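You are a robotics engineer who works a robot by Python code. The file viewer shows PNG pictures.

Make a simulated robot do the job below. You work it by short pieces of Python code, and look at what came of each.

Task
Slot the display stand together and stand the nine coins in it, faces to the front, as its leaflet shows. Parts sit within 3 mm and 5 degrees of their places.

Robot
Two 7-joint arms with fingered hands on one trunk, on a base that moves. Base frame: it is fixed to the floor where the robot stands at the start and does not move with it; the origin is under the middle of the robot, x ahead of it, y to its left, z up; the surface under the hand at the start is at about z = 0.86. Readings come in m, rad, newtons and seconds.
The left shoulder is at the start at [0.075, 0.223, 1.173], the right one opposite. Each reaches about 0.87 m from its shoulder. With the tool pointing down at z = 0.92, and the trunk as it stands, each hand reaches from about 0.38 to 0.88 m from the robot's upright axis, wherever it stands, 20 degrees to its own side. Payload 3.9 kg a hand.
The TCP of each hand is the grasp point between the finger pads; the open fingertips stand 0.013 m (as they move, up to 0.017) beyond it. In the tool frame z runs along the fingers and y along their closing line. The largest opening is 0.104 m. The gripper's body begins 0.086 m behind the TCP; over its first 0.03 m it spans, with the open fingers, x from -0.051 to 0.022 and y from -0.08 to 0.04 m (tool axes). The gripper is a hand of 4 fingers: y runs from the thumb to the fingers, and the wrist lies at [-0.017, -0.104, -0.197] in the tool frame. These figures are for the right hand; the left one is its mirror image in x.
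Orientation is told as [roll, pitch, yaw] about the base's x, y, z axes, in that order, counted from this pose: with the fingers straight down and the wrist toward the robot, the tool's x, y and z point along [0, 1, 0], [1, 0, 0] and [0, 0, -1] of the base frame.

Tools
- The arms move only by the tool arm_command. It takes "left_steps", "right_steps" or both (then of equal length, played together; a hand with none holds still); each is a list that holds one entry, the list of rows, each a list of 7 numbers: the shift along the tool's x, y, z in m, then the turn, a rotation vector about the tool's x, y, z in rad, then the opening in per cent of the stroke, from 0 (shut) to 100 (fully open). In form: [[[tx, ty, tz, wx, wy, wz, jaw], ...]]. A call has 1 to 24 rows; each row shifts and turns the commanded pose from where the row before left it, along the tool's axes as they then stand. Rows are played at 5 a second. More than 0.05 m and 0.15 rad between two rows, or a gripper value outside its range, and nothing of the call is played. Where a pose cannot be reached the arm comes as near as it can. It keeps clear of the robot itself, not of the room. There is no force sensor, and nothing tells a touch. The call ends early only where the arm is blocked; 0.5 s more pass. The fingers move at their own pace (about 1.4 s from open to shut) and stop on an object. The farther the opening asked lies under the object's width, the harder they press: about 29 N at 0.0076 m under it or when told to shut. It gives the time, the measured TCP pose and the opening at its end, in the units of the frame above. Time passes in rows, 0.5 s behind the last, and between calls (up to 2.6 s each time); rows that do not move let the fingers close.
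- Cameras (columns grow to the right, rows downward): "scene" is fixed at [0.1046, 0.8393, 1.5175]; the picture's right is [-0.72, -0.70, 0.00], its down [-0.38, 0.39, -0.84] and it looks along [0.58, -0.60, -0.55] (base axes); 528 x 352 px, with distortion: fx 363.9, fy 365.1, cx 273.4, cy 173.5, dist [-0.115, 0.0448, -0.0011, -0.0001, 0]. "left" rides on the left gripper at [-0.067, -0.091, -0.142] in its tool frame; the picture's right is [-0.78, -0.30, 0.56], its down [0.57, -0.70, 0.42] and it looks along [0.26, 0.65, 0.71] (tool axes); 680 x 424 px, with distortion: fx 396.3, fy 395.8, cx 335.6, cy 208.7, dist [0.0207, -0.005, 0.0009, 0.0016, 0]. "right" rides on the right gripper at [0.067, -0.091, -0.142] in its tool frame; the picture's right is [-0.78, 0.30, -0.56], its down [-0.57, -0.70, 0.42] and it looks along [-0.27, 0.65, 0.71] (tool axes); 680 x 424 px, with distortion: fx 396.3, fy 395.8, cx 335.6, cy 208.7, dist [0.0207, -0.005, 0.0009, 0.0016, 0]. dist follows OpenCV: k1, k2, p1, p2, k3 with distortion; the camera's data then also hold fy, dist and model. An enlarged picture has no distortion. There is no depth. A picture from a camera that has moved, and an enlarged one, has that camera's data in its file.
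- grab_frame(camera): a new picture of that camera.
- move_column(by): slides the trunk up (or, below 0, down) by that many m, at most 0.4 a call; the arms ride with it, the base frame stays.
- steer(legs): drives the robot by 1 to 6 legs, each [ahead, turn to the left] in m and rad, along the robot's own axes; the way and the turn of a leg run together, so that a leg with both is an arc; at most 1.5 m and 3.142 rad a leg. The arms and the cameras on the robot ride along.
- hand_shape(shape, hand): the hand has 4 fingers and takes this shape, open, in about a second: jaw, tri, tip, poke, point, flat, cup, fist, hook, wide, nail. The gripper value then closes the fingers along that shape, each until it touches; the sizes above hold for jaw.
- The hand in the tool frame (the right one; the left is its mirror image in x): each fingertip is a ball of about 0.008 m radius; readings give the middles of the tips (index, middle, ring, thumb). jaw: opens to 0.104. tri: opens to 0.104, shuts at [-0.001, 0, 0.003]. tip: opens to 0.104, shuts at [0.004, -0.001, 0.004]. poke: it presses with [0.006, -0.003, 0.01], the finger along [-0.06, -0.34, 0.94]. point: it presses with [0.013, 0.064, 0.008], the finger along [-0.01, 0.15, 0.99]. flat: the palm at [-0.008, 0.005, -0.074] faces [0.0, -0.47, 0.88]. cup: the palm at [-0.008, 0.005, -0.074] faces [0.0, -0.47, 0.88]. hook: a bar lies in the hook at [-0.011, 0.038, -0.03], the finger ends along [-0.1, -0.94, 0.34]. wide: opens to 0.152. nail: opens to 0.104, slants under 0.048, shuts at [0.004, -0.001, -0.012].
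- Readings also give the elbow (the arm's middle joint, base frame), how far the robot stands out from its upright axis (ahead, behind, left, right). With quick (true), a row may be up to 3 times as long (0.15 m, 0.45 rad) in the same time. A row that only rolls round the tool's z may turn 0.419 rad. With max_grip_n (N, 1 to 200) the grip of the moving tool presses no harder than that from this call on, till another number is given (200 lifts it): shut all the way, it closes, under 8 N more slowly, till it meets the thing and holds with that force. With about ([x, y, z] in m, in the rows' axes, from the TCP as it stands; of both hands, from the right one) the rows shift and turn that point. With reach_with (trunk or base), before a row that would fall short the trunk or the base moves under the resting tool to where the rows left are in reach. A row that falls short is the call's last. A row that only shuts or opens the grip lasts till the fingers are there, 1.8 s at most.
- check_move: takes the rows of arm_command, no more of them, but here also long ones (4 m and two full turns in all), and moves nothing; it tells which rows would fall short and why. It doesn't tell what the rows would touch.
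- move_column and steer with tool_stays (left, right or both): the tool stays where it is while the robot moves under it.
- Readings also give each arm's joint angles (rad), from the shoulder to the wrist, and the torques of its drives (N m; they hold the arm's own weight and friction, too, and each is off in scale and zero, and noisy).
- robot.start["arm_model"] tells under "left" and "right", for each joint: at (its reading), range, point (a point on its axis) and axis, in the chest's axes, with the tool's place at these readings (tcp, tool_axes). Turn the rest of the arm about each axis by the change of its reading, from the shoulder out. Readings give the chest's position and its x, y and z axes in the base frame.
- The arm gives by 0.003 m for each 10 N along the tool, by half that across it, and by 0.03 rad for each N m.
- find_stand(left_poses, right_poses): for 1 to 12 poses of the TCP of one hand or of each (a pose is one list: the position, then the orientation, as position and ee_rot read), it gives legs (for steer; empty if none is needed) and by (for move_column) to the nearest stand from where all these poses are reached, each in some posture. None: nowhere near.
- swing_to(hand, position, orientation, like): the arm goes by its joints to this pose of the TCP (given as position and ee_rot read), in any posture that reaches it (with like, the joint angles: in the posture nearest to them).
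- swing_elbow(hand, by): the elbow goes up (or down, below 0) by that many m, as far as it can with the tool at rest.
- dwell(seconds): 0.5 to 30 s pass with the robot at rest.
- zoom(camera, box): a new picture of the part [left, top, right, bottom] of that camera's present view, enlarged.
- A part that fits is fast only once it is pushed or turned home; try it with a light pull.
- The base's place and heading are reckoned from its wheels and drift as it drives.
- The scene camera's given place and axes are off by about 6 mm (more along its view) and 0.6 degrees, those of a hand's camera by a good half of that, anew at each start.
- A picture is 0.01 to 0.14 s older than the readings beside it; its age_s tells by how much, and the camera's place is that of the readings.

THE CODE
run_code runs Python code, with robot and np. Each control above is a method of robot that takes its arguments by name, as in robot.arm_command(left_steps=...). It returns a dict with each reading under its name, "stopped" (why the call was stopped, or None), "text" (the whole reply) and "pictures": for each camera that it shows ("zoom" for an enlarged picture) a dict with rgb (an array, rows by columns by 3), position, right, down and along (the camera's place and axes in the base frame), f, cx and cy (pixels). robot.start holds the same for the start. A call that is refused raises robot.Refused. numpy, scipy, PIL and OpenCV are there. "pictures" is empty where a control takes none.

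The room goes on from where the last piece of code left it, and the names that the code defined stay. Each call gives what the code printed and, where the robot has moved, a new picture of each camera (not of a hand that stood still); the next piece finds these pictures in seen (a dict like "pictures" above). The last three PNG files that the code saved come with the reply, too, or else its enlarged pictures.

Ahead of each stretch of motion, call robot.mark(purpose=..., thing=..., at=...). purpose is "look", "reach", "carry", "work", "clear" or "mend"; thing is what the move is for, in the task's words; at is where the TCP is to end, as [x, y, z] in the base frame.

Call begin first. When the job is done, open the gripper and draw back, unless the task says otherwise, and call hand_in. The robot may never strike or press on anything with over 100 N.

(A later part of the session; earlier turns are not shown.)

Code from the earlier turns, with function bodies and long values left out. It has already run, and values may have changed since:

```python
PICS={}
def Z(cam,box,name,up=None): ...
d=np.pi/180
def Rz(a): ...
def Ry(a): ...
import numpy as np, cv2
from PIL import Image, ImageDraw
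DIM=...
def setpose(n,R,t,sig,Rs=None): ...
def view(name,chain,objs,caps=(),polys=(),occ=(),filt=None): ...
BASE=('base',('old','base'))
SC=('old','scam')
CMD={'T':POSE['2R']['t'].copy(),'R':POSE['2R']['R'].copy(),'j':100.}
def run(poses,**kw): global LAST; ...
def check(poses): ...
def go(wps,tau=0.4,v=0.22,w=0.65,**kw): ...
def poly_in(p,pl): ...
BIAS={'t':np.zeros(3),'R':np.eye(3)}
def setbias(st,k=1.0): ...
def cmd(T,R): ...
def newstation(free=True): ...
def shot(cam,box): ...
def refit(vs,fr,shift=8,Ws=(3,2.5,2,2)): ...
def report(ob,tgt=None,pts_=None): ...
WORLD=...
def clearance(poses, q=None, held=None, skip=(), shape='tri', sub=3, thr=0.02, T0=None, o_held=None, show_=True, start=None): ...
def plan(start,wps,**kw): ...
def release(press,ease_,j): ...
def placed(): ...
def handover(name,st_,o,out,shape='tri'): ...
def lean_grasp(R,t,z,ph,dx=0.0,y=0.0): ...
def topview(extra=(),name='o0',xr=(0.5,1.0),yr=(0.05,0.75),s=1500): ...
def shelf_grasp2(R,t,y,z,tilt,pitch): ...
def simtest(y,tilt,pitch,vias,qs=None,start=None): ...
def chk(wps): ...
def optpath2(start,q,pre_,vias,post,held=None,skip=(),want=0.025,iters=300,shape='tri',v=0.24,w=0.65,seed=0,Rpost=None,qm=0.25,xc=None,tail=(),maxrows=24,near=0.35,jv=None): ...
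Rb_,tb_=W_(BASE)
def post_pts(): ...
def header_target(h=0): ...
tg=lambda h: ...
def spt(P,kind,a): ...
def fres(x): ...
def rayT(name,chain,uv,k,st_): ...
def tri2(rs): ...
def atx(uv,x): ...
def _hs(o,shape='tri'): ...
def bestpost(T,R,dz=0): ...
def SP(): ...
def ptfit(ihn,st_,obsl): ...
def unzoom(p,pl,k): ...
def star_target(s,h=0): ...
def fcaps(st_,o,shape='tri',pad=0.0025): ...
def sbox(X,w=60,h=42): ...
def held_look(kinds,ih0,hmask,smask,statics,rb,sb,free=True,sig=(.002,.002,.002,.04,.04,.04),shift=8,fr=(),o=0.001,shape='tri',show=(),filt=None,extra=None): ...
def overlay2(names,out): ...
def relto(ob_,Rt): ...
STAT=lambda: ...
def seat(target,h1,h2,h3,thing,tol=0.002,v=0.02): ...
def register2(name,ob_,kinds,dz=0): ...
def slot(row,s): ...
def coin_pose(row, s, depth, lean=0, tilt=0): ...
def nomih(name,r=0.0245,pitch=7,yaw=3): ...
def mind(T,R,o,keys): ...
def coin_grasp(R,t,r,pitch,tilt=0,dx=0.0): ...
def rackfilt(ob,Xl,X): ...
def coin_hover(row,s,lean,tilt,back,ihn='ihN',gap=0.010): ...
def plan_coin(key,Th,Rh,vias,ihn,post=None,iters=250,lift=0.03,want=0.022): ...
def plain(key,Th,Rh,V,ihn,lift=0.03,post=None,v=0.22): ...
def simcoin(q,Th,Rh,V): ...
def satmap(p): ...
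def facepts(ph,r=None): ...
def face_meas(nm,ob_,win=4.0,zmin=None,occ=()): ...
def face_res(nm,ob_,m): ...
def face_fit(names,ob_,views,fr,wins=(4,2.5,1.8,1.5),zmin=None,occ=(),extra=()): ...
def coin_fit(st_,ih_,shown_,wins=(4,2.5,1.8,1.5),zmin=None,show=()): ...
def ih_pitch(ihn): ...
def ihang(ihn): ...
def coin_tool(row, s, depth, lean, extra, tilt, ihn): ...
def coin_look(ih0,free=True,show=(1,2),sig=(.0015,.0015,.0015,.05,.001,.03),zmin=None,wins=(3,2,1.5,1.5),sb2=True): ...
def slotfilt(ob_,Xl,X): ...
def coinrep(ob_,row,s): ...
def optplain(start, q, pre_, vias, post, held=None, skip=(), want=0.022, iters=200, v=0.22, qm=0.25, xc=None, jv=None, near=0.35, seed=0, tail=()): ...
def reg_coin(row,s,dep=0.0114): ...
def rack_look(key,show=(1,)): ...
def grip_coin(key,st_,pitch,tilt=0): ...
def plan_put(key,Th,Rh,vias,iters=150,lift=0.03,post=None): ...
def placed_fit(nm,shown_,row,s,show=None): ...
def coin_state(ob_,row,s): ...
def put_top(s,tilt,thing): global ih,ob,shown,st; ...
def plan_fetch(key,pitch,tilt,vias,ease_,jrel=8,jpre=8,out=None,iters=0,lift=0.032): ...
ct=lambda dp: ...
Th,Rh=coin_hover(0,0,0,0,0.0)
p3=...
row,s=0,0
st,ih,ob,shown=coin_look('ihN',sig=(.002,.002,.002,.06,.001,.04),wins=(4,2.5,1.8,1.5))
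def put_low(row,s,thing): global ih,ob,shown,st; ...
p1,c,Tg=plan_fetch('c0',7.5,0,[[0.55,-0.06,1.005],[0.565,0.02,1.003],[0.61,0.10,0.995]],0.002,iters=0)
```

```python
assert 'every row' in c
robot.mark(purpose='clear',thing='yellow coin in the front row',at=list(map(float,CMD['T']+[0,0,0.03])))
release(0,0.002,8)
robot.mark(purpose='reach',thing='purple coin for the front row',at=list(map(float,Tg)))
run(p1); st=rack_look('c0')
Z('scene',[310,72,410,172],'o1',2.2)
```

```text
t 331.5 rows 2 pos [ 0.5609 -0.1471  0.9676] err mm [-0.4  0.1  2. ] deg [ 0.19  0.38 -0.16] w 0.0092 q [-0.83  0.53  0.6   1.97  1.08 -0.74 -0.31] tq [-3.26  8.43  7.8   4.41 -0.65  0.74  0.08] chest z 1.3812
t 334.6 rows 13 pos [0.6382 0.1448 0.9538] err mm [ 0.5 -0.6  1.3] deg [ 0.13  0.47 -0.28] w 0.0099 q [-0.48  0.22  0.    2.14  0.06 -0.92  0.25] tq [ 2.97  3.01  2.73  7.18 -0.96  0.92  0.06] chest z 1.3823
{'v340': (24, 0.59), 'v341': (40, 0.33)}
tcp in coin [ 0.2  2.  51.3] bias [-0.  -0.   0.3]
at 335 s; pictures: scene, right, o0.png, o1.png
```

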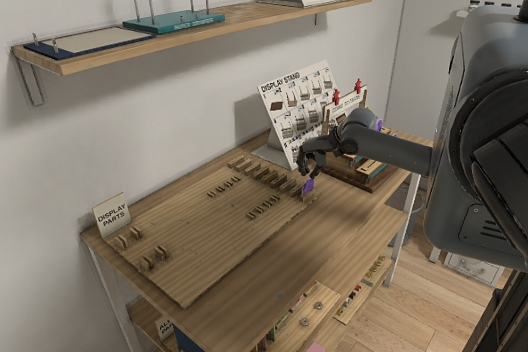

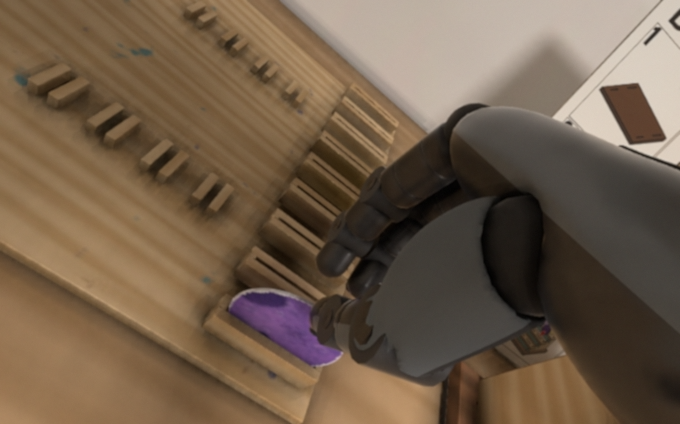

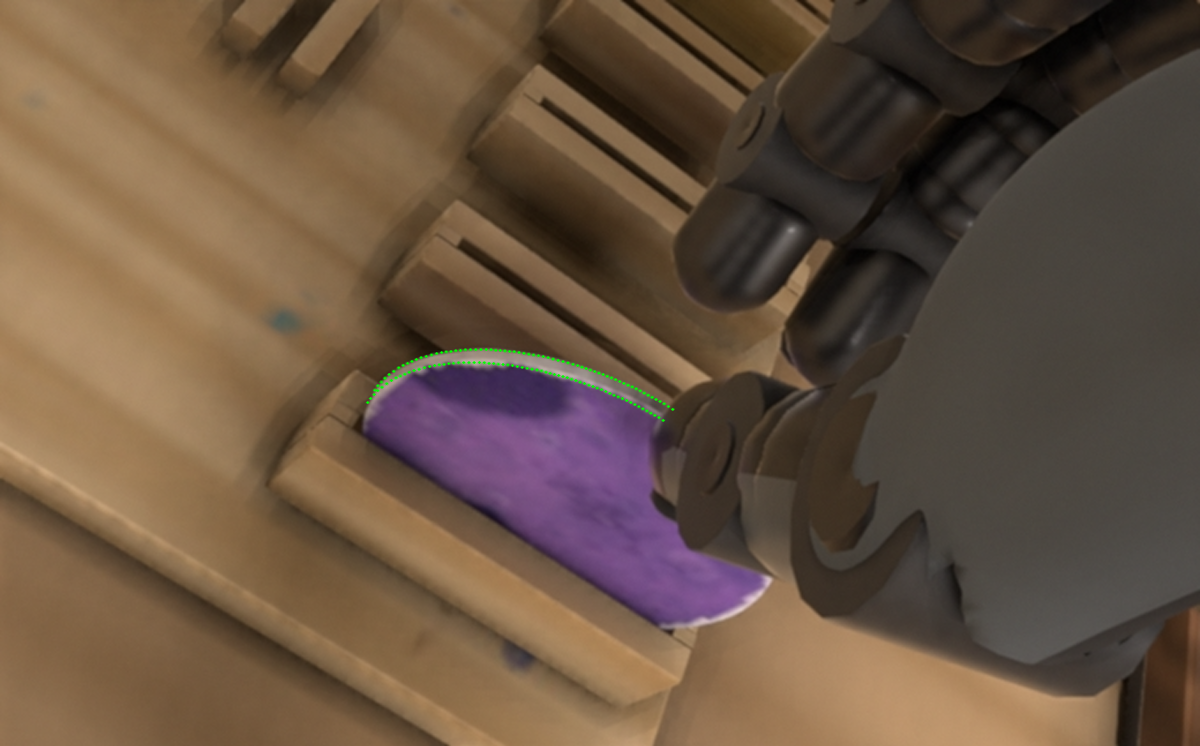

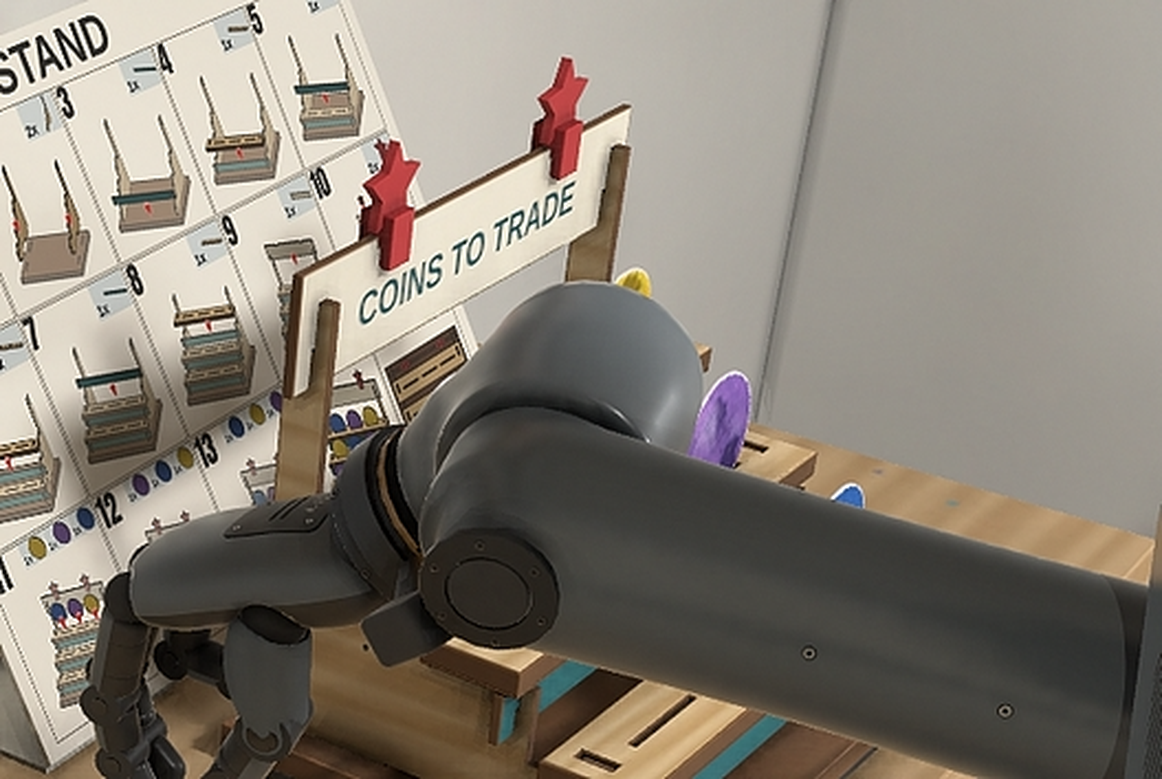

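```python
grip_coin('c0',st,7.5,0)
nomih('ihN',0.0255,6.0,1.0)
Th,Rh=coin_hover(0,1,0,0,0.0)
p3,c=plan_put('c0',Th,Rh,[[0.605,0.10,0.995],[0.558,0.01,1.005]],iters=0,lift=0.038,post=[(Th+Rb_@[-0.006,0.018,0.013],Rh,0),(Th,Rh,0,0.1)])
```

```text
rows 5 close: {'thumb-c0': (np.float64(2.6), 2), 'index-c0': (np.float64(2.9), 4), 'middle-c0': (np.float64(3.9), 4)}
 margins [0.66 0.6  2.56 0.38 2.81 1.11 2.75] end q [-0.49  0.2  -0.01  2.06  0.03 -0.82  0.24] elbow [0.17 0.06 1.12]
t 337.4 rows 6 pos [0.6382 0.1457 0.9285] err mm [0.8 0.3 2.3] deg [-0.22  0.43  0.11] w 0.0003 q [-0.48  0.2  -0.01  2.07  0.04 -0.83  0.24] tq [ 2.55  3.01  2.59  7.05 -0.98  0.83  0.11] chest z 1.3823
[[0.0072, 0.0058, 0.0033], [-0.0116, 0.005, 0.0034], [-0.0301, -0.0074, -0.0595], [-0.0002, -0.0075, 0.0027]]
cost 2.03 [[0.605, 0.1, 0.995], [0.558, 0.01, 1.005]]
 rows 12 close: {'HELD-rack': (np.float64(0.2), 0), 'HELD-tray': (np.float64(0.6), 0), 'HELD-Psh1': (np.float64(10.5), 11), 'HELD-Pk01': (np.float64(14.7), 11), 'middle-Pk12': (np.float64(18.7), 11)}
 margins [0.23 0.6  2.08 0.14 2.06 1.06 2.75] end q [-0.91  0.49  0.48  2.2   0.8  -0.73 -0.03] elbow [ 0.09 -0.04  1.22]
every row is in reach [ 0.5569 -0.0748  0.9881] [[0.637, 0.145, 0.929], [0.637, 0.145, 0.951], [0.616, 0.115, 0.983], [0.578, 0.047, 1.001], [0.554, -0.028, 1.002], [0.556, -0.071, 0.991]]
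at 337 s; pictures: scene, right
```

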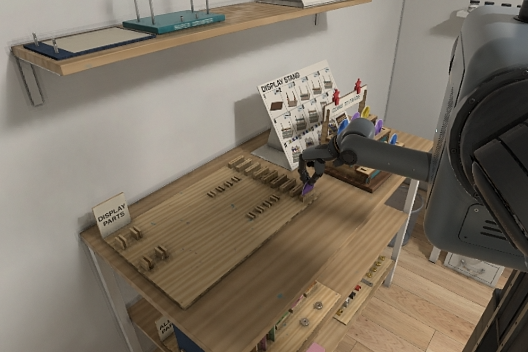

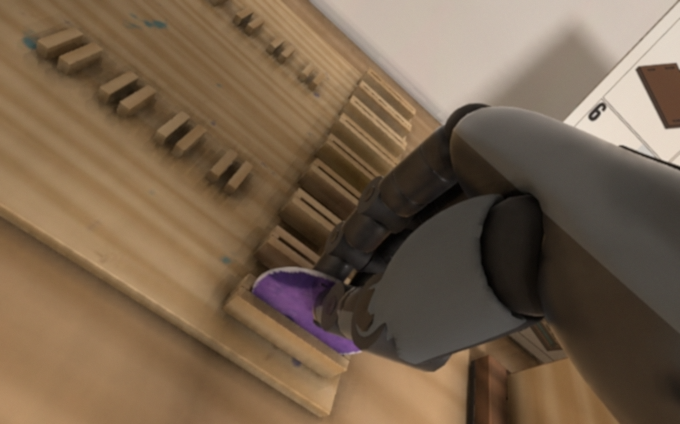

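```python
assert 'every row' in c
row,s=0,1
robot.mark(purpose='carry',thing='purple coin for the front row',at=list(map(float,Th))); del WORLD['c0']; run(p3); st,ih,ob,shown=coin_look('ihN',sig=(.002,.002,.002,.06,.001,.04),wins=(4,2.5,1.8,1.5)); coinrep(ob,row,s)
```

```text
t 340.3 rows 12 pos [ 0.5578 -0.0756  0.9883] err mm [ 0.9 -0.8  0.2] deg [ 0.2   0.29 -0.25] w 0.0003 q [-0.9   0.48  0.49  2.2   0.8  -0.75 -0.03] tq [-2.7   6.83  6.34  4.66 -0.8   0.72  0.11] chest z 1.3823
{'v343': (534, 0.67), 'v344': (393, 0.79), 'v345': (488, 0.59)}
{'v343h': (76, 0.16), 'v344h': (78, 0.19), 'v345h': (78, 0.12)} sd [0.12 0.12 0.22 0.17 0.06 0.16]
tcp in part [ 0.07  3.46 26.66] part in tool [4.44 0.24 5.41]
bias [-0.5 -0.3  1.7] [ 0.26  0.28 -0.15]
centre [-0.25 -1.41 42.01] lean 1.25 yaw -4.56 bottom [ 0.43 -1.46 10.48] x at mouth 0.66
at 340 s; pictures: scene, right, o0.png, o1.png
```

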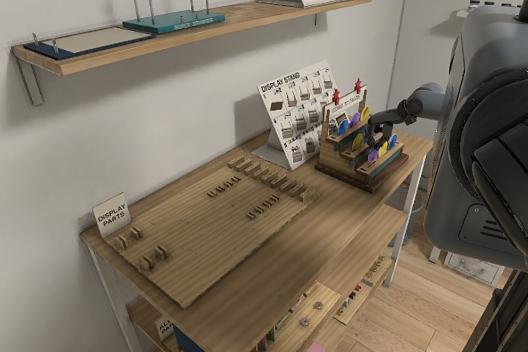

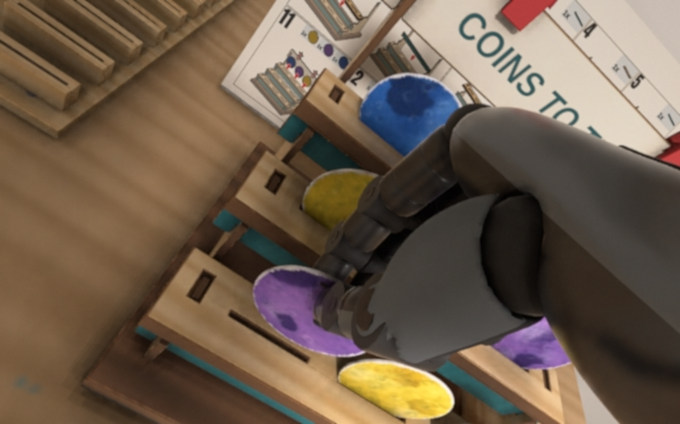

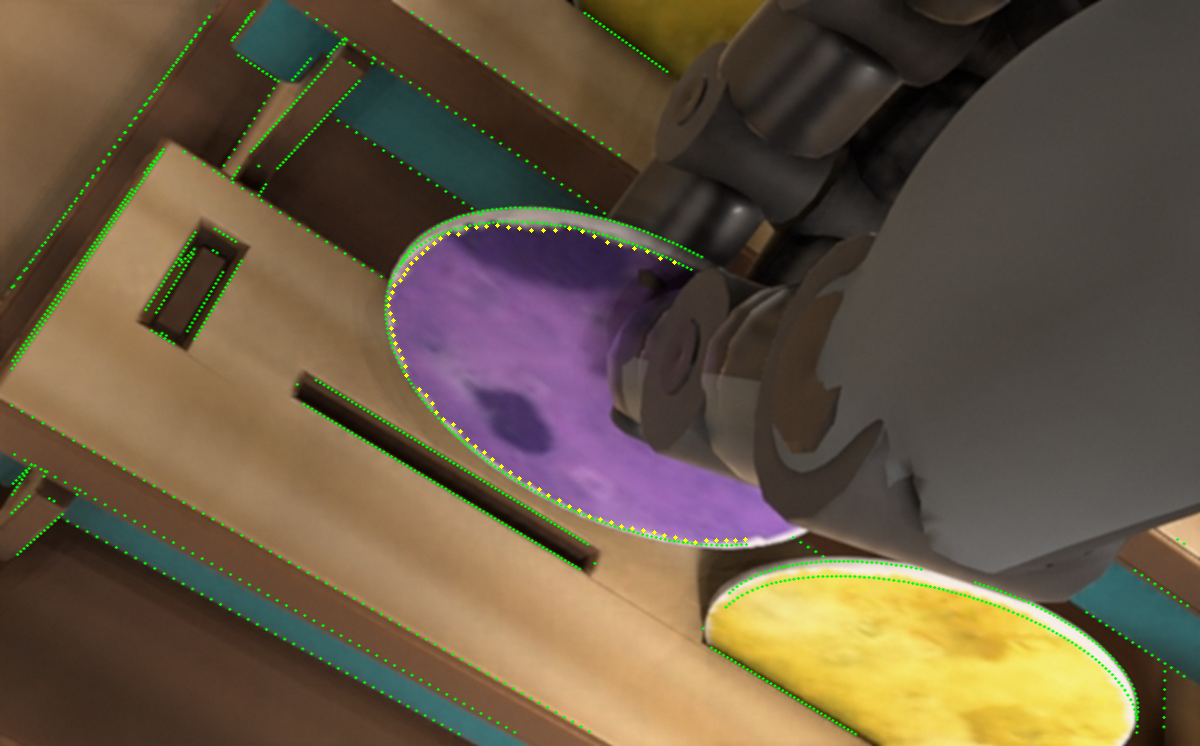

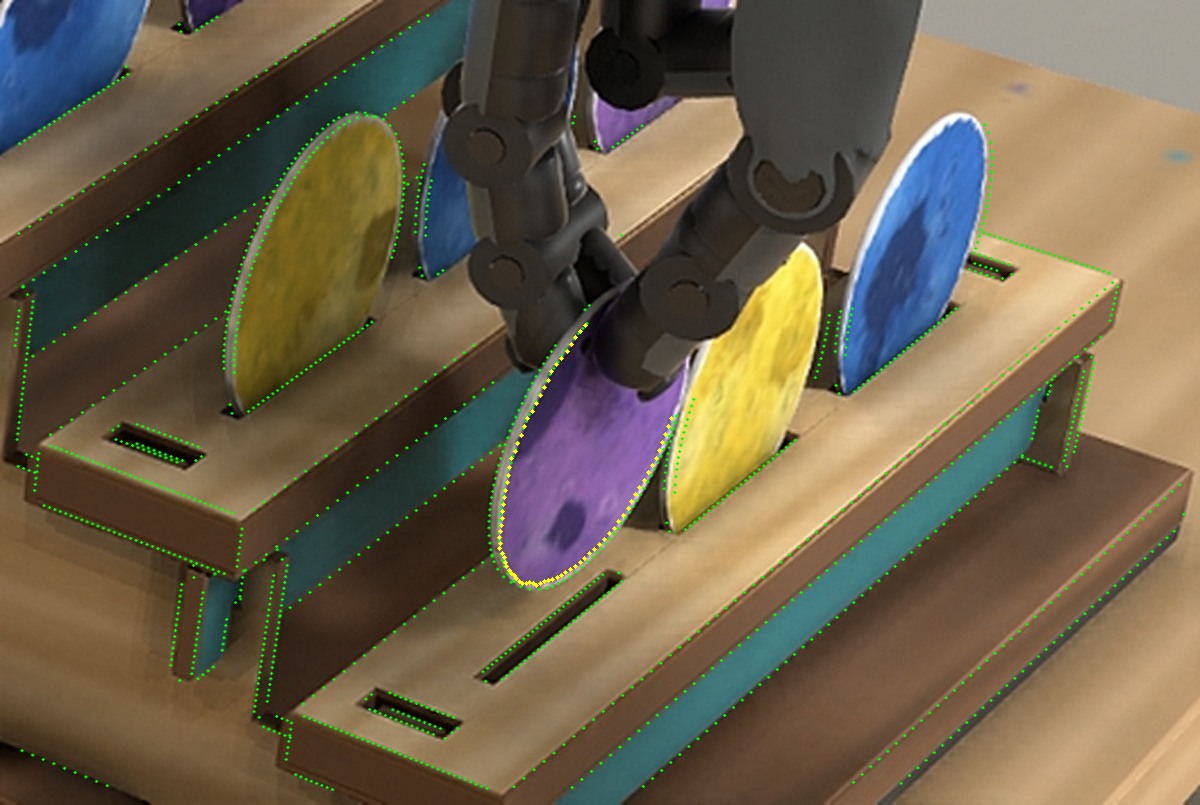

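```python
put_low(0,1,'purple coin into the front row, left slot')
```

```text
{'Phdr': 113.8, 'Pk21': 80.8, 'Pk20': 119.8, 'Pk22': 72.0, 'Pk10': 91.0, 'Pk11': 35.6, 'Pk12': 12.2, 'Pk00': 96.1, 'Pk01': 32.5}
t 341.9 rows 7 pos [ 0.5582 -0.0735  0.9751] err mm [ 0.4 -0.5  0.5] deg [0.28 0.12 0.01] w 0.0003 q [-0.9   0.54  0.46  2.15  0.88 -0.73 -0.12] tq [-2.93  5.81  6.46  4.3  -0.82  0.85  0.07] chest z 1.3823
{'v347': (490, 0.68), 'v348': (356, 0.72), 'v349': (479, 0.59)}
{'v347h': (56, 0.2), 'v348h': (56, 0.17), 'v349h': (52, 0.09)} sd [0.12 0.12 0.25 0.25 0.06 0.17]
tcp in part [-0.06  3.47 26.82] part in tool [4.74 0.23 5.29]
bias [-0.2 -0.8  1.2] [0.33 0.03 0.02]
centre [ 0.72 -0.47 27.94] lean -0.04 yaw 0.29 bottom [ 0.7  -0.47 -3.61] x at mouth 0.70
t 343.2 rows 5 pos [ 0.5574 -0.0717  0.9679] err mm [0.1 0.8 2.7] deg [-0.02  0.35 -0.07] w 0.0003 q [-0.89  0.53  0.44  2.14  0.85 -0.72 -0.11] tq [-4.12  6.77  6.23  3.86 -0.7   0.54  0.03] chest z 1.3823
{'v351': (479, 0.61), 'v352': (328, 0.66), 'v353': (476, 0.58)}
{'v351h': (41, 0.17), 'v352h': (42, 0.19), 'v353h': (36, 0.12)} sd [0.12 0.14 0.36 0.38 0.06 0.21]
tcp in part [-0.09  3.46 26.71] part in tool [3.82 0.26 5.  ]
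bias [-0.7  0.1  2.2] [ 0.01  0.31 -0.07]
centre [ 0.19  0.78 19.68] lean 0.62 yaw 0.21 bottom [  0.53   0.78 -11.87] x at mouth 0.40
at 343 s; pictures: scene, right, o0.png, o1.png
```

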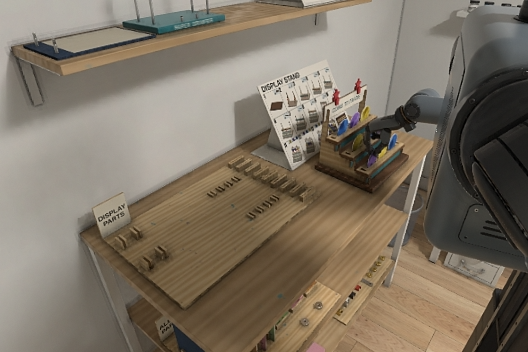

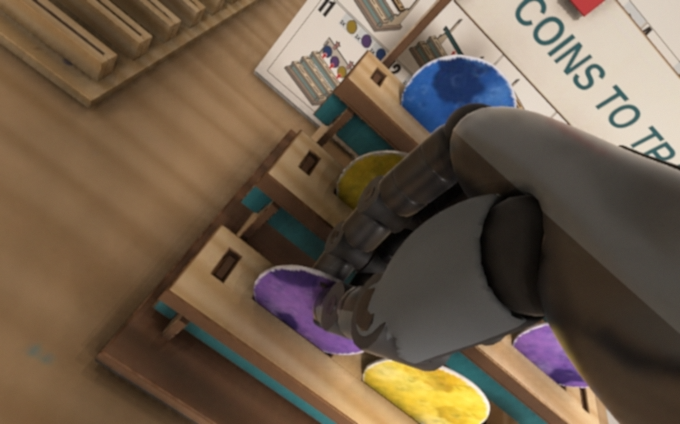

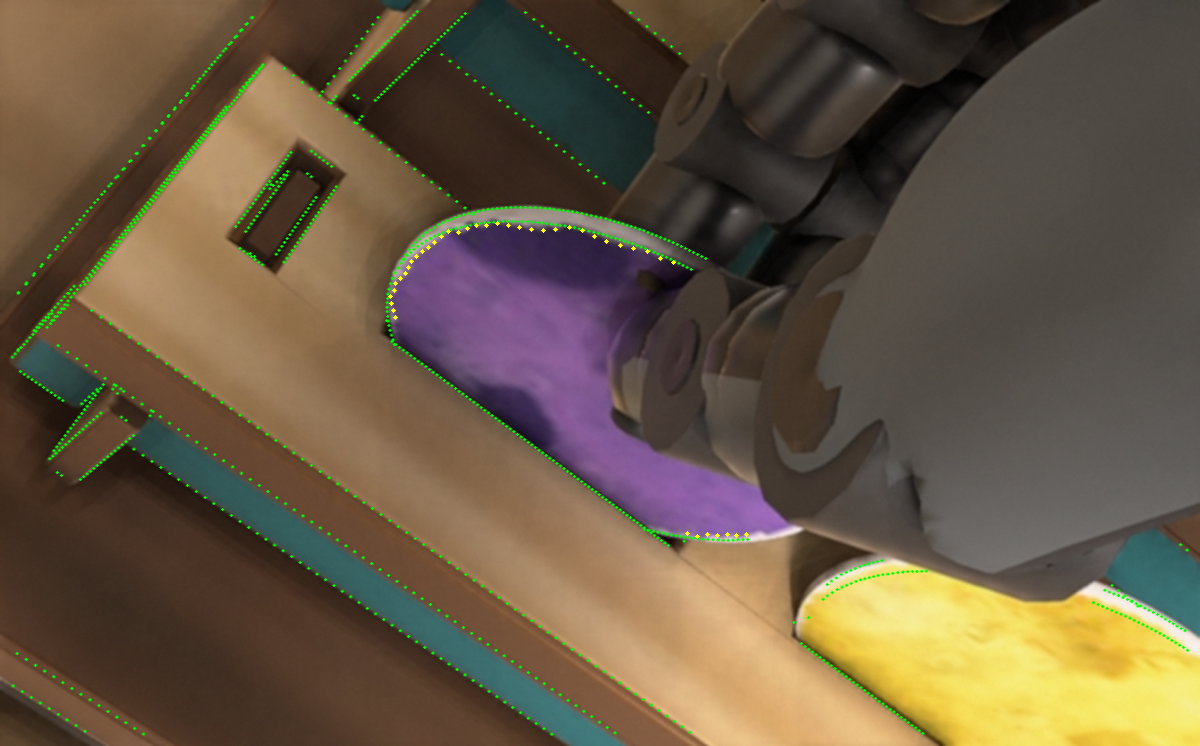

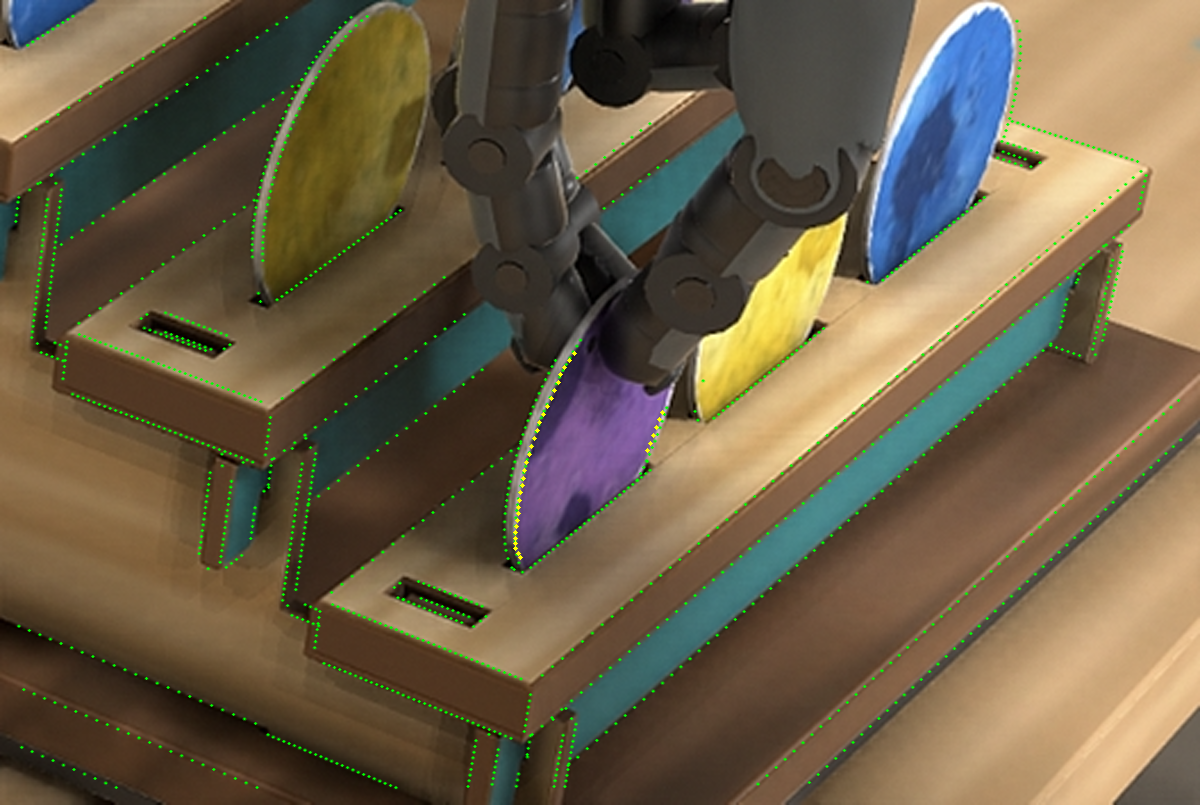

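```python
reg_coin(0,1); BIAS['t']*=0;BIAS['R']=np.eye(3)
s0=(CMD['T']+[0,0,0.002],CMD['R'].copy(),8)
for Te,Re in ((np.array([0.47,-0.27,1.05]),CMD['R']),(np.array([0.48,-0.26,1.05]),Ry(-10*d)@CMD['R']),(np.array([0.50,-0.24,1.06]),CMD['R'])):
    w=[(s0[0]+Rb_@[-0.001,0,0.034],s0[1],8,0.07),(np.array([0.525,-0.13,1.03]),s0[1],25),(Te,Re,70)]
    pe=plan(s0,w,v=0.18); s1=clearance(pe,start=s0,thr=0.009,sub=6); clearance(pe[3:],q=s1[2][0],start=pe[2],thr=0.03,sub=6); print(check(pe))
```

```text
rows 11 close: {'thumb-Pk02': (np.float64(2.3), 0), 'index-Pk02': (np.float64(3.0), 1), 'middle-Pk02': (np.float64(4.6), 1)}
 margins [0.04 0.93 1.6  0.3  1.16 1.07 2.21] end q [-1.08  0.65  0.96  1.78  1.7  -0.94 -0.79] elbow [ 0.09 -0.08  1.3 ]
 rows 8 close: {'index-Pk02': (np.float64(14.9), 0), 'middle-Pk02': (np.float64(16.0), 0), 'thumb-Pk02': (np.float64(16.1), 0), 'middle-Pk12': (np.float64(20.7), 0)}
 margins [0.04 0.96 1.6  0.3  1.16 1.07 2.21] end q [-1.08  0.65  0.96  1.78  1.7  -0.94 -0.79] elbow [ 0.09 -0.08  1.3 ]
every row is in reach
 rows 11 close: {'thumb-Pk02': (np.float64(2.3), 0), 'index-Pk02': (np.float64(3.0), 1), 'middle-Pk02': (np.float64(4.6), 1)}
 margins [0.04 0.93 1.58 0.3  1.07 1.13 2.07] end q [-1.03  0.54  0.99  1.81  1.79 -0.87 -0.94] elbow [ 0.08 -0.06  1.27]
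 rows 8 close: {'index-Pk02': (np.float64(13.9), 0), 'thumb-Pk02': (np.float64(14.5), 0), 'middle-Pk02': (np.float64(14.7), 0), 'middle-Pk12': (np.float64(19.5), 0)}
 margins [0.04 0.94 1.58 0.3  1.07 1.13 2.07] end q [-1.03  0.54  0.99  1.81  1.79 -0.87 -0.94] elbow [ 0.08 -0.06  1.27]
every row is in reach
 rows 10 close: {'thumb-Pk02': (np.float64(2.3), 0), 'index-Pk02': (np.float64(3.0), 1), 'middle-Pk02': (np.float64(4.6), 1)}
 margins [0.05 0.93 1.63 0.3  1.25 1.12 2.36] end q [-1.08  0.67  0.93  1.89  1.62 -0.89 -0.64] elbow [ 0.09 -0.08  1.3 ]
 rows 7 close: {'index-Pk02': (np.float64(14.9), 0), 'middle-Pk02': (np.float64(15.9), 0), 'thumb-Pk02': (np.float64(16.0), 0), 'middle-Pk12': (np.float64(20.7), 0)}
 margins [0.05 0.96 1.63 0.3  1.25 1.12 2.36] end q [-1.08  0.67  0.93  1.89  1.62 -0.89 -0.64] elbow [ 0.09 -0.08  1.3 ]
every row is in reach
at 343 s; pictures: scene
```

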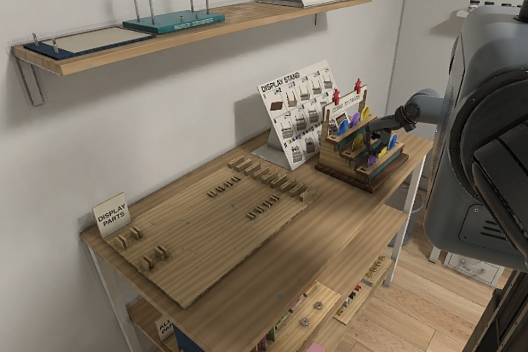

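```python
C=[]
for via,Te,Re in (([0.545,-0.14,1.035],[0.53,-0.33,1.07],CMD['R']),([0.54,-0.14,1.035],[0.51,-0.31,1.07],Ry(8*d)@CMD['R']),([0.54,-0.14,1.035],[0.50,-0.30,1.06],Rz(10*d)@Ry(8*d)@CMD['R'])):
    w=[(s0[0]+Rb_@[-0.001,0,0.034],s0[1],8,0.07),(np.array(via),s0[1],14),(np.array(Te),Re,70)]
    pe=plan(s0,w,v=0.18); s1=clearance(pe,start=s0,thr=0.009,sub=6); clearance(pe[3:],q=s1[2][0],start=pe[2],thr=0.04,sub=6); print(check(pe)); C.append(pe)
    print(min(v[0] for v in mind(np.array(Te),Re,0.073,list(WORLD)).values()))
```

```text
rows 12 close: {'thumb-Pk02': (np.float64(2.3), 0), 'index-Pk02': (np.float64(3.0), 1), 'middle-Pk02': (np.float64(4.6), 1)}
 margins [0.12 0.93 1.59 0.31 1.15 0.96 2.16] end q [-0.88  0.88  0.98  1.43  1.72 -1.05 -0.84] elbow [ 0.17 -0.11  1.29]
 rows 9 close: {'index-Pk02': (np.float64(16.3), 0), 'thumb-Pk02': (np.float64(16.6), 0), 'middle-Pk02': (np.float64(17.9), 0), 'middle-Pk12': (np.float64(20.6), 0), 'index-Pk12': (np.float64(31.9), 0)}
 margins [0.12 0.98 1.59 0.31 1.15 0.96 2.16] end q [-0.88  0.88  0.98  1.43  1.72 -1.05 -0.84] elbow [ 0.17 -0.11  1.29]
every row is in reach
107.0
 rows 12 close: {'thumb-Pk02': (np.float64(2.3), 0), 'index-Pk02': (np.float64(3.0), 1), 'middle-Pk02': (np.float64(4.6), 1)}
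 margins [0.1  0.93 1.61 0.31 1.2  0.92 2.3 ] end q [-0.97  0.89  0.95  1.54  1.66 -1.08 -0.7 ] elbow [ 0.15 -0.11  1.31]
 rows 9 close: {'index-Pk02': (np.float64(14.9), 0), 'thumb-Pk02': (np.float64(14.9), 0), 'middle-Pk02': (np.float64(16.0), 0), 'middle-Pk12': (np.float64(19.8), 0), 'index-Pk12': (np.float64(31.4), 0)}
 margins [0.1  0.97 1.61 0.31 1.2  0.92 2.3 ] end q [-0.97  0.89  0.95  1.54  1.66 -1.08 -0.7 ] elbow [ 0.15 -0.11  1.31]
every row is in reach
103.6
 rows 12 close: {'thumb-Pk02': (np.float64(2.3), 0), 'index-Pk02': (np.float64(3.0), 1), 'middle-Pk02': (np.float64(4.6), 1)}
 margins [0.1  0.93 1.62 0.31 1.13 0.85 2.09] end q [-0.96  0.89  0.95  1.51  1.74 -1.16 -0.91] elbow [ 0.16 -0.11  1.31]
 rows 9 close: {'thumb-Pk02': (np.float64(13.9), 0), 'index-Pk02': (np.float64(14.2), 0), 'middle-Pk02': (np.float64(15.1), 0), 'middle-Pk12': (np.float64(19.0), 0), 'index-Pk12': (np.float64(31.0), 0)}
 margins [0.1  0.97 1.62 0.31 1.13 0.85 2.09] end q [-0.96  0.89  0.95  1.51  1.74 -1.16 -0.91] elbow [ 0.16 -0.11  1.31]
every row is in reach
89.4
at 343 s; pictures: scene
```

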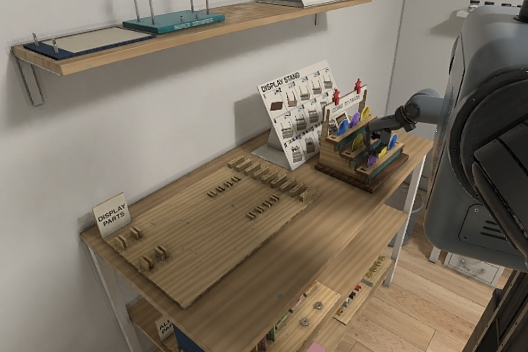

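```python
Te,Re=np.array([0.51,-0.31,1.07]),Ry(4*d)@CMD['R']
w=[(s0[0]+Rb_@[-0.001,0,0.034],s0[1],8,0.07),(np.array([0.542,-0.14,1.035]),s0[1],14),(Te,Re,100)]
pe=plan(s0,w,v=0.18); s1=clearance(pe,start=s0,thr=0.009,sub=6); clearance(pe[3:],q=s1[2][0],start=pe[2],thr=0.04,sub=6); c=check(pe); assert 'every row' in c
robot.mark(purpose='clear',thing='purple coin in the front row, finished stand',at=list(map(float,Te)))
release(0,0.002,8); run(pe)
Z('scene',[310,72,420,200],'o1',2.0)
```

```text
rows 13 close: {'thumb-Pk02': (np.float64(2.3), 0), 'index-Pk02': (np.float64(3.0), 1), 'middle-Pk02': (np.float64(4.6), 1)}
 margins [0.11 0.93 1.59 0.31 1.18 0.95 2.25] end q [-0.96  0.84  0.98  1.56  1.68 -1.05 -0.75] elbow [ 0.14 -0.11  1.3 ]
 rows 10 close: {'thumb-Pk02': (np.float64(14.4), 0), 'index-Pk02': (np.float64(14.6), 0), 'middle-Pk02': (np.float64(15.7), 0), 'middle-Pk12': (np.float64(19.3), 0), 'index-Pk12': (np.float64(31.1), 0)}
 margins [0.11 0.97 1.59 0.31 1.18 0.95 2.25] end q [-0.96  0.84  0.98  1.56  1.68 -1.05 -0.75] elbow [ 0.14 -0.11  1.3 ]
t 344.7 rows 2 pos [ 0.5555 -0.0723  0.968 ] err mm [-1.8  0.2  0.8] deg [-0.02  0.35 -0.07] w 0.0084 q [-0.9   0.53  0.45  2.14  0.85 -0.72 -0.11] tq [-3.17  6.37  6.59  4.44 -0.79  0.73  0.07] chest z 1.3823
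t 347.8 rows 13 pos [ 0.5103 -0.31    1.0714] err mm [0.3 0.  1.4] deg [ 0.08  0.25 -0.09] w 0.0905 q [-0.84  0.77  1.04  1.57  1.54 -1.18 -0.74] tq [-5.24 11.5   7.99  3.35 -0.42  0.65  0.11] chest z 1.3819
at 348 s; pictures: scene, right, o1.png
```

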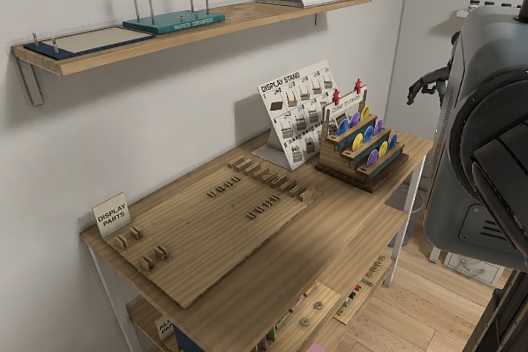

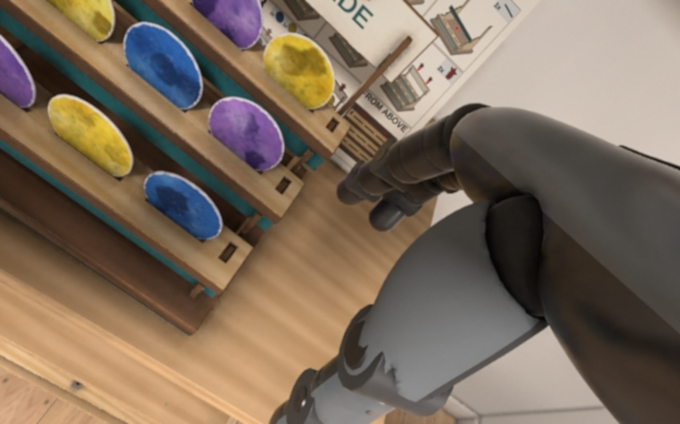

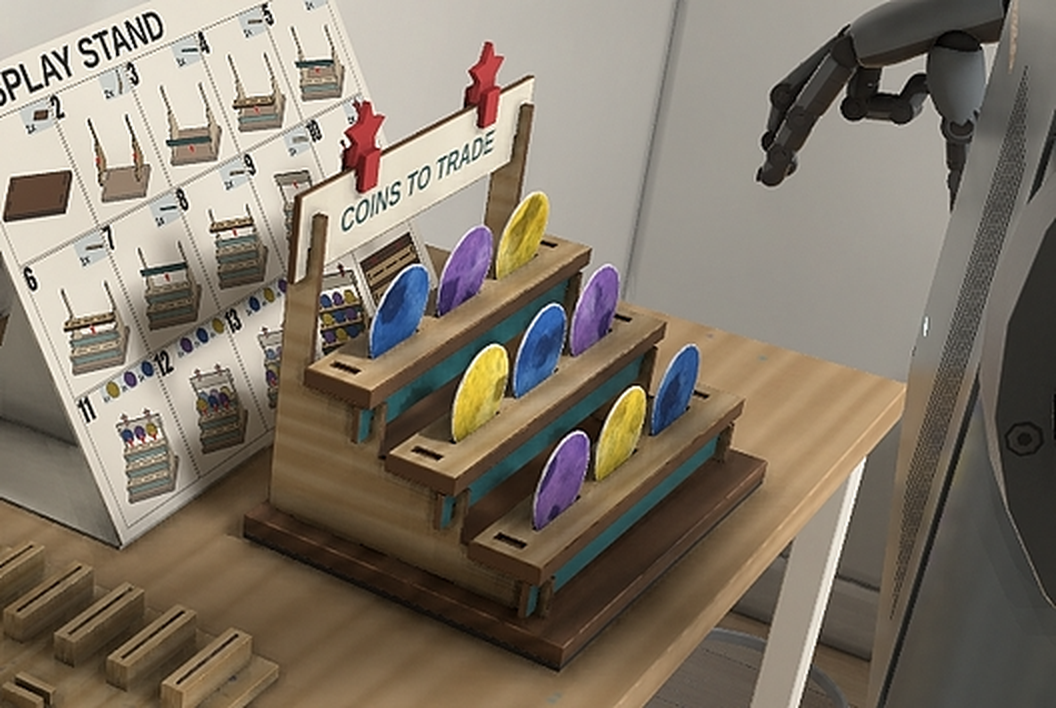

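```python
stF=newstation(True); S_=STAT(); wood=[o for o in S_ if o[0]!='coin']; coins=[o for o in S_ if o[0]=='coin']
vs=[]
for b in ([0,0,680,424],[0,0,360,260]):
    n=shot('right',b); view(n,(stF,'heR'),wood,polys=[poly_in(PICS[n],np.array([[335,160],[470,95],[680,130],[680,424],[250,424],[335,310],[335,160]]))],occ=coins,filt=slotfilt); vs.append(n)
for b in ([325,92,405,146],[335,122,415,176]):
    n=shot('scene',b); view(n,SC,wood,occ=coins,filt=slotfilt); vs.append(n)
refit(vs,[stF],5)
for row_ in (2,1,0):
    for s_ in (1,0,-1):
        nm=f'k{row_}{s_+1}'; o_=WORLD['P'+nm]
        try:
            face_fit(vs,o_,[],['p_'+nm],(4,3,2,1.5),slot(row_,s_)[1][2]+0.002,occ=[o for o in coins if o is not o_]); print(nm,end=' '); coinrep(o_,row_,s_)
        except Exception as e: print(nm,'ERR',e)
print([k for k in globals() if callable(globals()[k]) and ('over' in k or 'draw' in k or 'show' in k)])
```

```text
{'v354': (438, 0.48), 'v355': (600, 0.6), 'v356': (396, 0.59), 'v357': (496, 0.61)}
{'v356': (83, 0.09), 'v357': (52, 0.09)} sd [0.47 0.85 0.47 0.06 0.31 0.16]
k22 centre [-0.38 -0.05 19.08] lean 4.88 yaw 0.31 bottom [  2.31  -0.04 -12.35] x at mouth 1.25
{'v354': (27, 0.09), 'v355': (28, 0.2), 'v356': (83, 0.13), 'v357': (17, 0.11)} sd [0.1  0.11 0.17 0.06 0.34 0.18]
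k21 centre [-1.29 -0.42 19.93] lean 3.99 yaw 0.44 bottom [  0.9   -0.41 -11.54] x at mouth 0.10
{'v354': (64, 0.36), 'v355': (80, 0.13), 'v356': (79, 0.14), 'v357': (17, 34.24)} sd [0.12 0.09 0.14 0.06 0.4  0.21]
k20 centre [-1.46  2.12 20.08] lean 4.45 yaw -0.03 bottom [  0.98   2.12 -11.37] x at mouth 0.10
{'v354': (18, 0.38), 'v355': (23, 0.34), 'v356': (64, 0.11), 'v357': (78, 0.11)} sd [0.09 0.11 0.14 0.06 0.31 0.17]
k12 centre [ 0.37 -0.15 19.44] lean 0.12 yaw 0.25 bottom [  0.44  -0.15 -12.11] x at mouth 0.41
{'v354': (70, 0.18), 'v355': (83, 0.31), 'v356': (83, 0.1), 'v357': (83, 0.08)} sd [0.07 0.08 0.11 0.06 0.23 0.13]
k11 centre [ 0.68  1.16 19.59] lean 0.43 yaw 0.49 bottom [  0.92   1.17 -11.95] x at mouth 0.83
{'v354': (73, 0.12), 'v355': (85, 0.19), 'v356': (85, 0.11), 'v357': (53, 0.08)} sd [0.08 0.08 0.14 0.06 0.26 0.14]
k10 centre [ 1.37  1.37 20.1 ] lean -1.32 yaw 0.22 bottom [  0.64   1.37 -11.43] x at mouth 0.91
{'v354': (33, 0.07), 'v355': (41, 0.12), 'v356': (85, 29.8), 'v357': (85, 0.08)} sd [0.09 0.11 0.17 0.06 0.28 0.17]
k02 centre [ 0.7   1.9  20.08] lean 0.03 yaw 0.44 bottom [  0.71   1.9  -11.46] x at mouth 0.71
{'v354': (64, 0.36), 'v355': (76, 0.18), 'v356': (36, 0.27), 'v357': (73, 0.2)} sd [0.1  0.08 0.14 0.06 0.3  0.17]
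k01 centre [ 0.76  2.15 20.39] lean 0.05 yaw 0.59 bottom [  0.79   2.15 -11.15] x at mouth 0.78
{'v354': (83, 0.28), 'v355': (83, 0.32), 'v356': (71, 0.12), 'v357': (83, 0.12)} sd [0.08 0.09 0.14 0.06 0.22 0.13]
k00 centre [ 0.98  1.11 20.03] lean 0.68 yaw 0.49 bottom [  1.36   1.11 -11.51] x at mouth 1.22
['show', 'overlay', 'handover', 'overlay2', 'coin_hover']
at 348 s; pictures: 907_zoom.png, 908_zoom.png, 909_zoom.png
```

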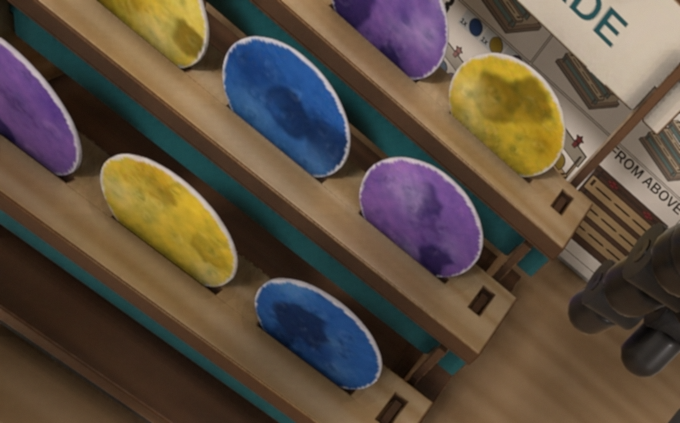

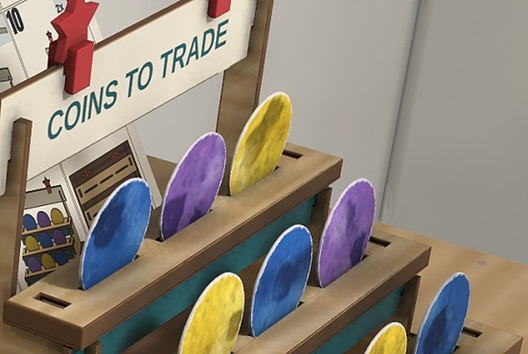

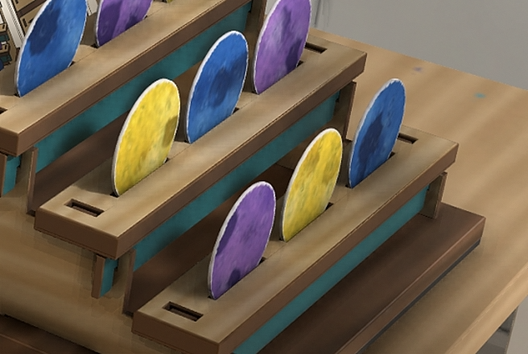

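```python
print(DIM['coin'],DIM['shelf'])
for k in ('Psh1','Psh2','Psh3','Phdr'): report(WORLD[k])
```

```text
{'t': np.float64(2.2361749690802504), 'D': np.float64(63.08765740740478)} {'t': np.float64(13.061244472393396), 'L': np.float64(268.1284621931176), 'W': np.float64(43.96746810044454), 'S': np.float64(240.04774138678377), 'mw': np.float64(7.72487301785643), 'ml': np.float64(18.10431339098714), 'mo': np.float64(4.882101294776137), 'cp': np.float64(74.03202239962403), 'cl': np.float64(52.97413115774556), 'cw': np.float64(4.057412057239116)}
in base [-64.97  -0.01  27.36] [ 0.11  0.21 -0.04]
in base [-4.55 -0.46 62.94] [0.18 0.36 0.22]
in base [55.17 -0.27 97.83] [0.   0.09 0.14]
in base [ 93.6    0.35 159.8 ] [-0.   -0.95 -0.  ]
at 348 s; pictures: none, as the robot has not moved
```

```python
import copy
def fit_one(nm,names,row_,s_,sig=(.0006,.0015,.0007,.001,.1,.01),dx=0.0004):
    R,t=coin_pose(row_,s_,0.0116,3.0 if row_==2 else 0); t=t+Rb_@[dx,0,0]
    setpose('p_tmp',Rb_.T@R,Rb_.T@(t-tb_),list(sig)); o_=('coin',BASE[1]+('p_tmp',))
    occ=[o for k,o in WORLD.items() if o[0]=='coin' and k!='P'+nm]
    face_fit(names,o_,[],['p_tmp'],(4,3,2,1.5),slot(row_,s_)[1][2]+0.002,occ=occ); print('   ',nm,end=' '); coinrep(o_,row_,s_); return o_
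new={}
for s_ in (1,0,-1):
    X=coin_pose(2,s_,0.0116)[1]
    n=shot('scene',sbox(X,60,40)); view(n,SC,wood,occ=coins,filt=slotfilt); new[s_]=[n]
for b,ss in (([170,0,300,81],(0,)),([235,25,375,112],(-1,)),([160,0,380,137],(0,-1))):
    n=shot('right',b); view(n,(stF,'heR'),wood,occ=coins,filt=slotfilt)
    for s_ in ss: new[s_].append(n)
for s_ in (1,0,-1): fit_one(f'k2{s_+1}',new[s_],2,s_)
print('history')
for n,ss in (('v271',(0,-1)),('v279',(0,-1)),('v285',(1,0)),('v293',(1,0)),('v299',(1,)),('v307',(1,))):
    for s_ in ss:
        print(n,end=' ')
        try: fit_one(f'k2{s_+1}',[n],2,s_)
        except Exception as e: print('ERR',e)
I=np.hstack([cv2.resize(PICS[new[s_][0]]['rgb'][:,130:400],None,fx=1.9,fy=1.9,interpolation=cv2.INTER_CUBIC) for s_ in (1,0,-1)]); Image.fromarray(I).save('o0.png')
Image.fromarray(cv2.resize(PICS[new[-1][-1]]['rgb'],None,fx=1.8,fy=1.8,interpolation=cv2.INTER_CUBIC)).save('o1.png')
```

```text
{'v358': (83, 0.09)} sd [0.41 0.75 0.39 0.06 0.3  0.16]
    k22 centre [-0.85  0.43 19.43] lean 4.89 yaw 0.14 bottom [  1.84   0.44 -11.99] x at mouth 0.82
{'v359': (85, 0.13), 'v361': (31, 0.26), 'v363': (31, 0.21)} sd [0.08 0.06 0.11 0.06 0.26 0.14]
    k21 centre [-1.17 -0.68 20.05] lean 4.19 yaw 0.32 bottom [  1.13  -0.67 -11.41] x at mouth 0.30
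{'v360': (84, 0.16), 'v362': (85, 0.22), 'v363': (85, 0.18)} sd [0.08 0.04 0.08 0.06 0.21 0.13]
    k20 centre [-1.42  1.96 20.08] lean 4.46 yaw 0.06 bottom [  1.03   1.96 -11.37] x at mouth 0.14
history
v271 {'v271': (85, 0.12)} sd [0.41 0.79 0.39 0.06 0.34 0.19]
    k21 centre [-0.56 -0.36 20.09] lean 2.55 yaw 0.78 bottom [  0.84  -0.34 -11.43] x at mouth 0.34
v271 {'v271': (83, 0.08)} sd [0.4  0.84 0.39 0.06 0.38 0.19]
    k20 centre [-0.74  0.75 19.46] lean 4.27 yaw -0.22 bottom [  1.6    0.74 -12.  ] x at mouth 0.71
v279 {'v279': (83, 0.11)} sd [0.41 0.8  0.39 0.06 0.35 0.19]
    k21 centre [-0.66 -0.5  20.02] lean 2.70 yaw 0.70 bottom [  0.83  -0.48 -11.49] x at mouth 0.28
v279 {'v279': (66, 0.07)} sd [0.4  0.85 0.39 0.06 0.42 0.24]
    k20 centre [-0.79  0.67 19.44] lean 4.22 yaw -0.25 bottom [  1.53   0.66 -12.02] x at mouth 0.64
v285 {'v285': (83, 0.08)} sd [0.41 0.75 0.4  0.06 0.34 0.18]
    k22 centre [-0.77  0.62 19.44] lean 4.89 yaw 0.28 bottom [  1.92   0.63 -11.98] x at mouth 0.89
v285 {'v285': (83, 0.11)} sd [0.41 0.8  0.39 0.06 0.35 0.18]
    k21 centre [-0.72 -0.35 19.87] lean 2.99 yaw 0.72 bottom [  0.93  -0.33 -11.63] x at mouth 0.32
v293 {'v293': (83, 0.09)} sd [0.41 0.75 0.4  0.06 0.34 0.18]
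    k22 centre [-0.72  0.61 19.52] lean 4.90 yaw 0.29 bottom [  1.97   0.62 -11.91] x at mouth 0.95
v293 {'v293': (67, 0.11)} sd [0.41 0.8  0.39 0.06 0.38 0.23]
    k21 centre [-0.78 -0.45 19.83] lean 3.15 yaw 0.69 bottom [  0.95  -0.43 -11.67] x at mouth 0.31
v299 {'v299': (83, 0.08)} sd [0.41 0.75 0.4  0.06 0.34 0.18]
    k22 centre [-0.76  0.61 19.46] lean 4.99 yaw 0.36 bottom [  1.99   0.63 -11.96] x at mouth 0.94
v307 {'v307': (67, 0.08)} sd [0.41 0.76 0.4  0.06 0.38 0.22]
    k22 centre [-0.78  0.59 19.43] lean 4.89 yaw 0.37 bottom [  1.91   0.61 -12.  ] x at mouth 0.88
at 348 s; pictures: o0.png, o1.png
```

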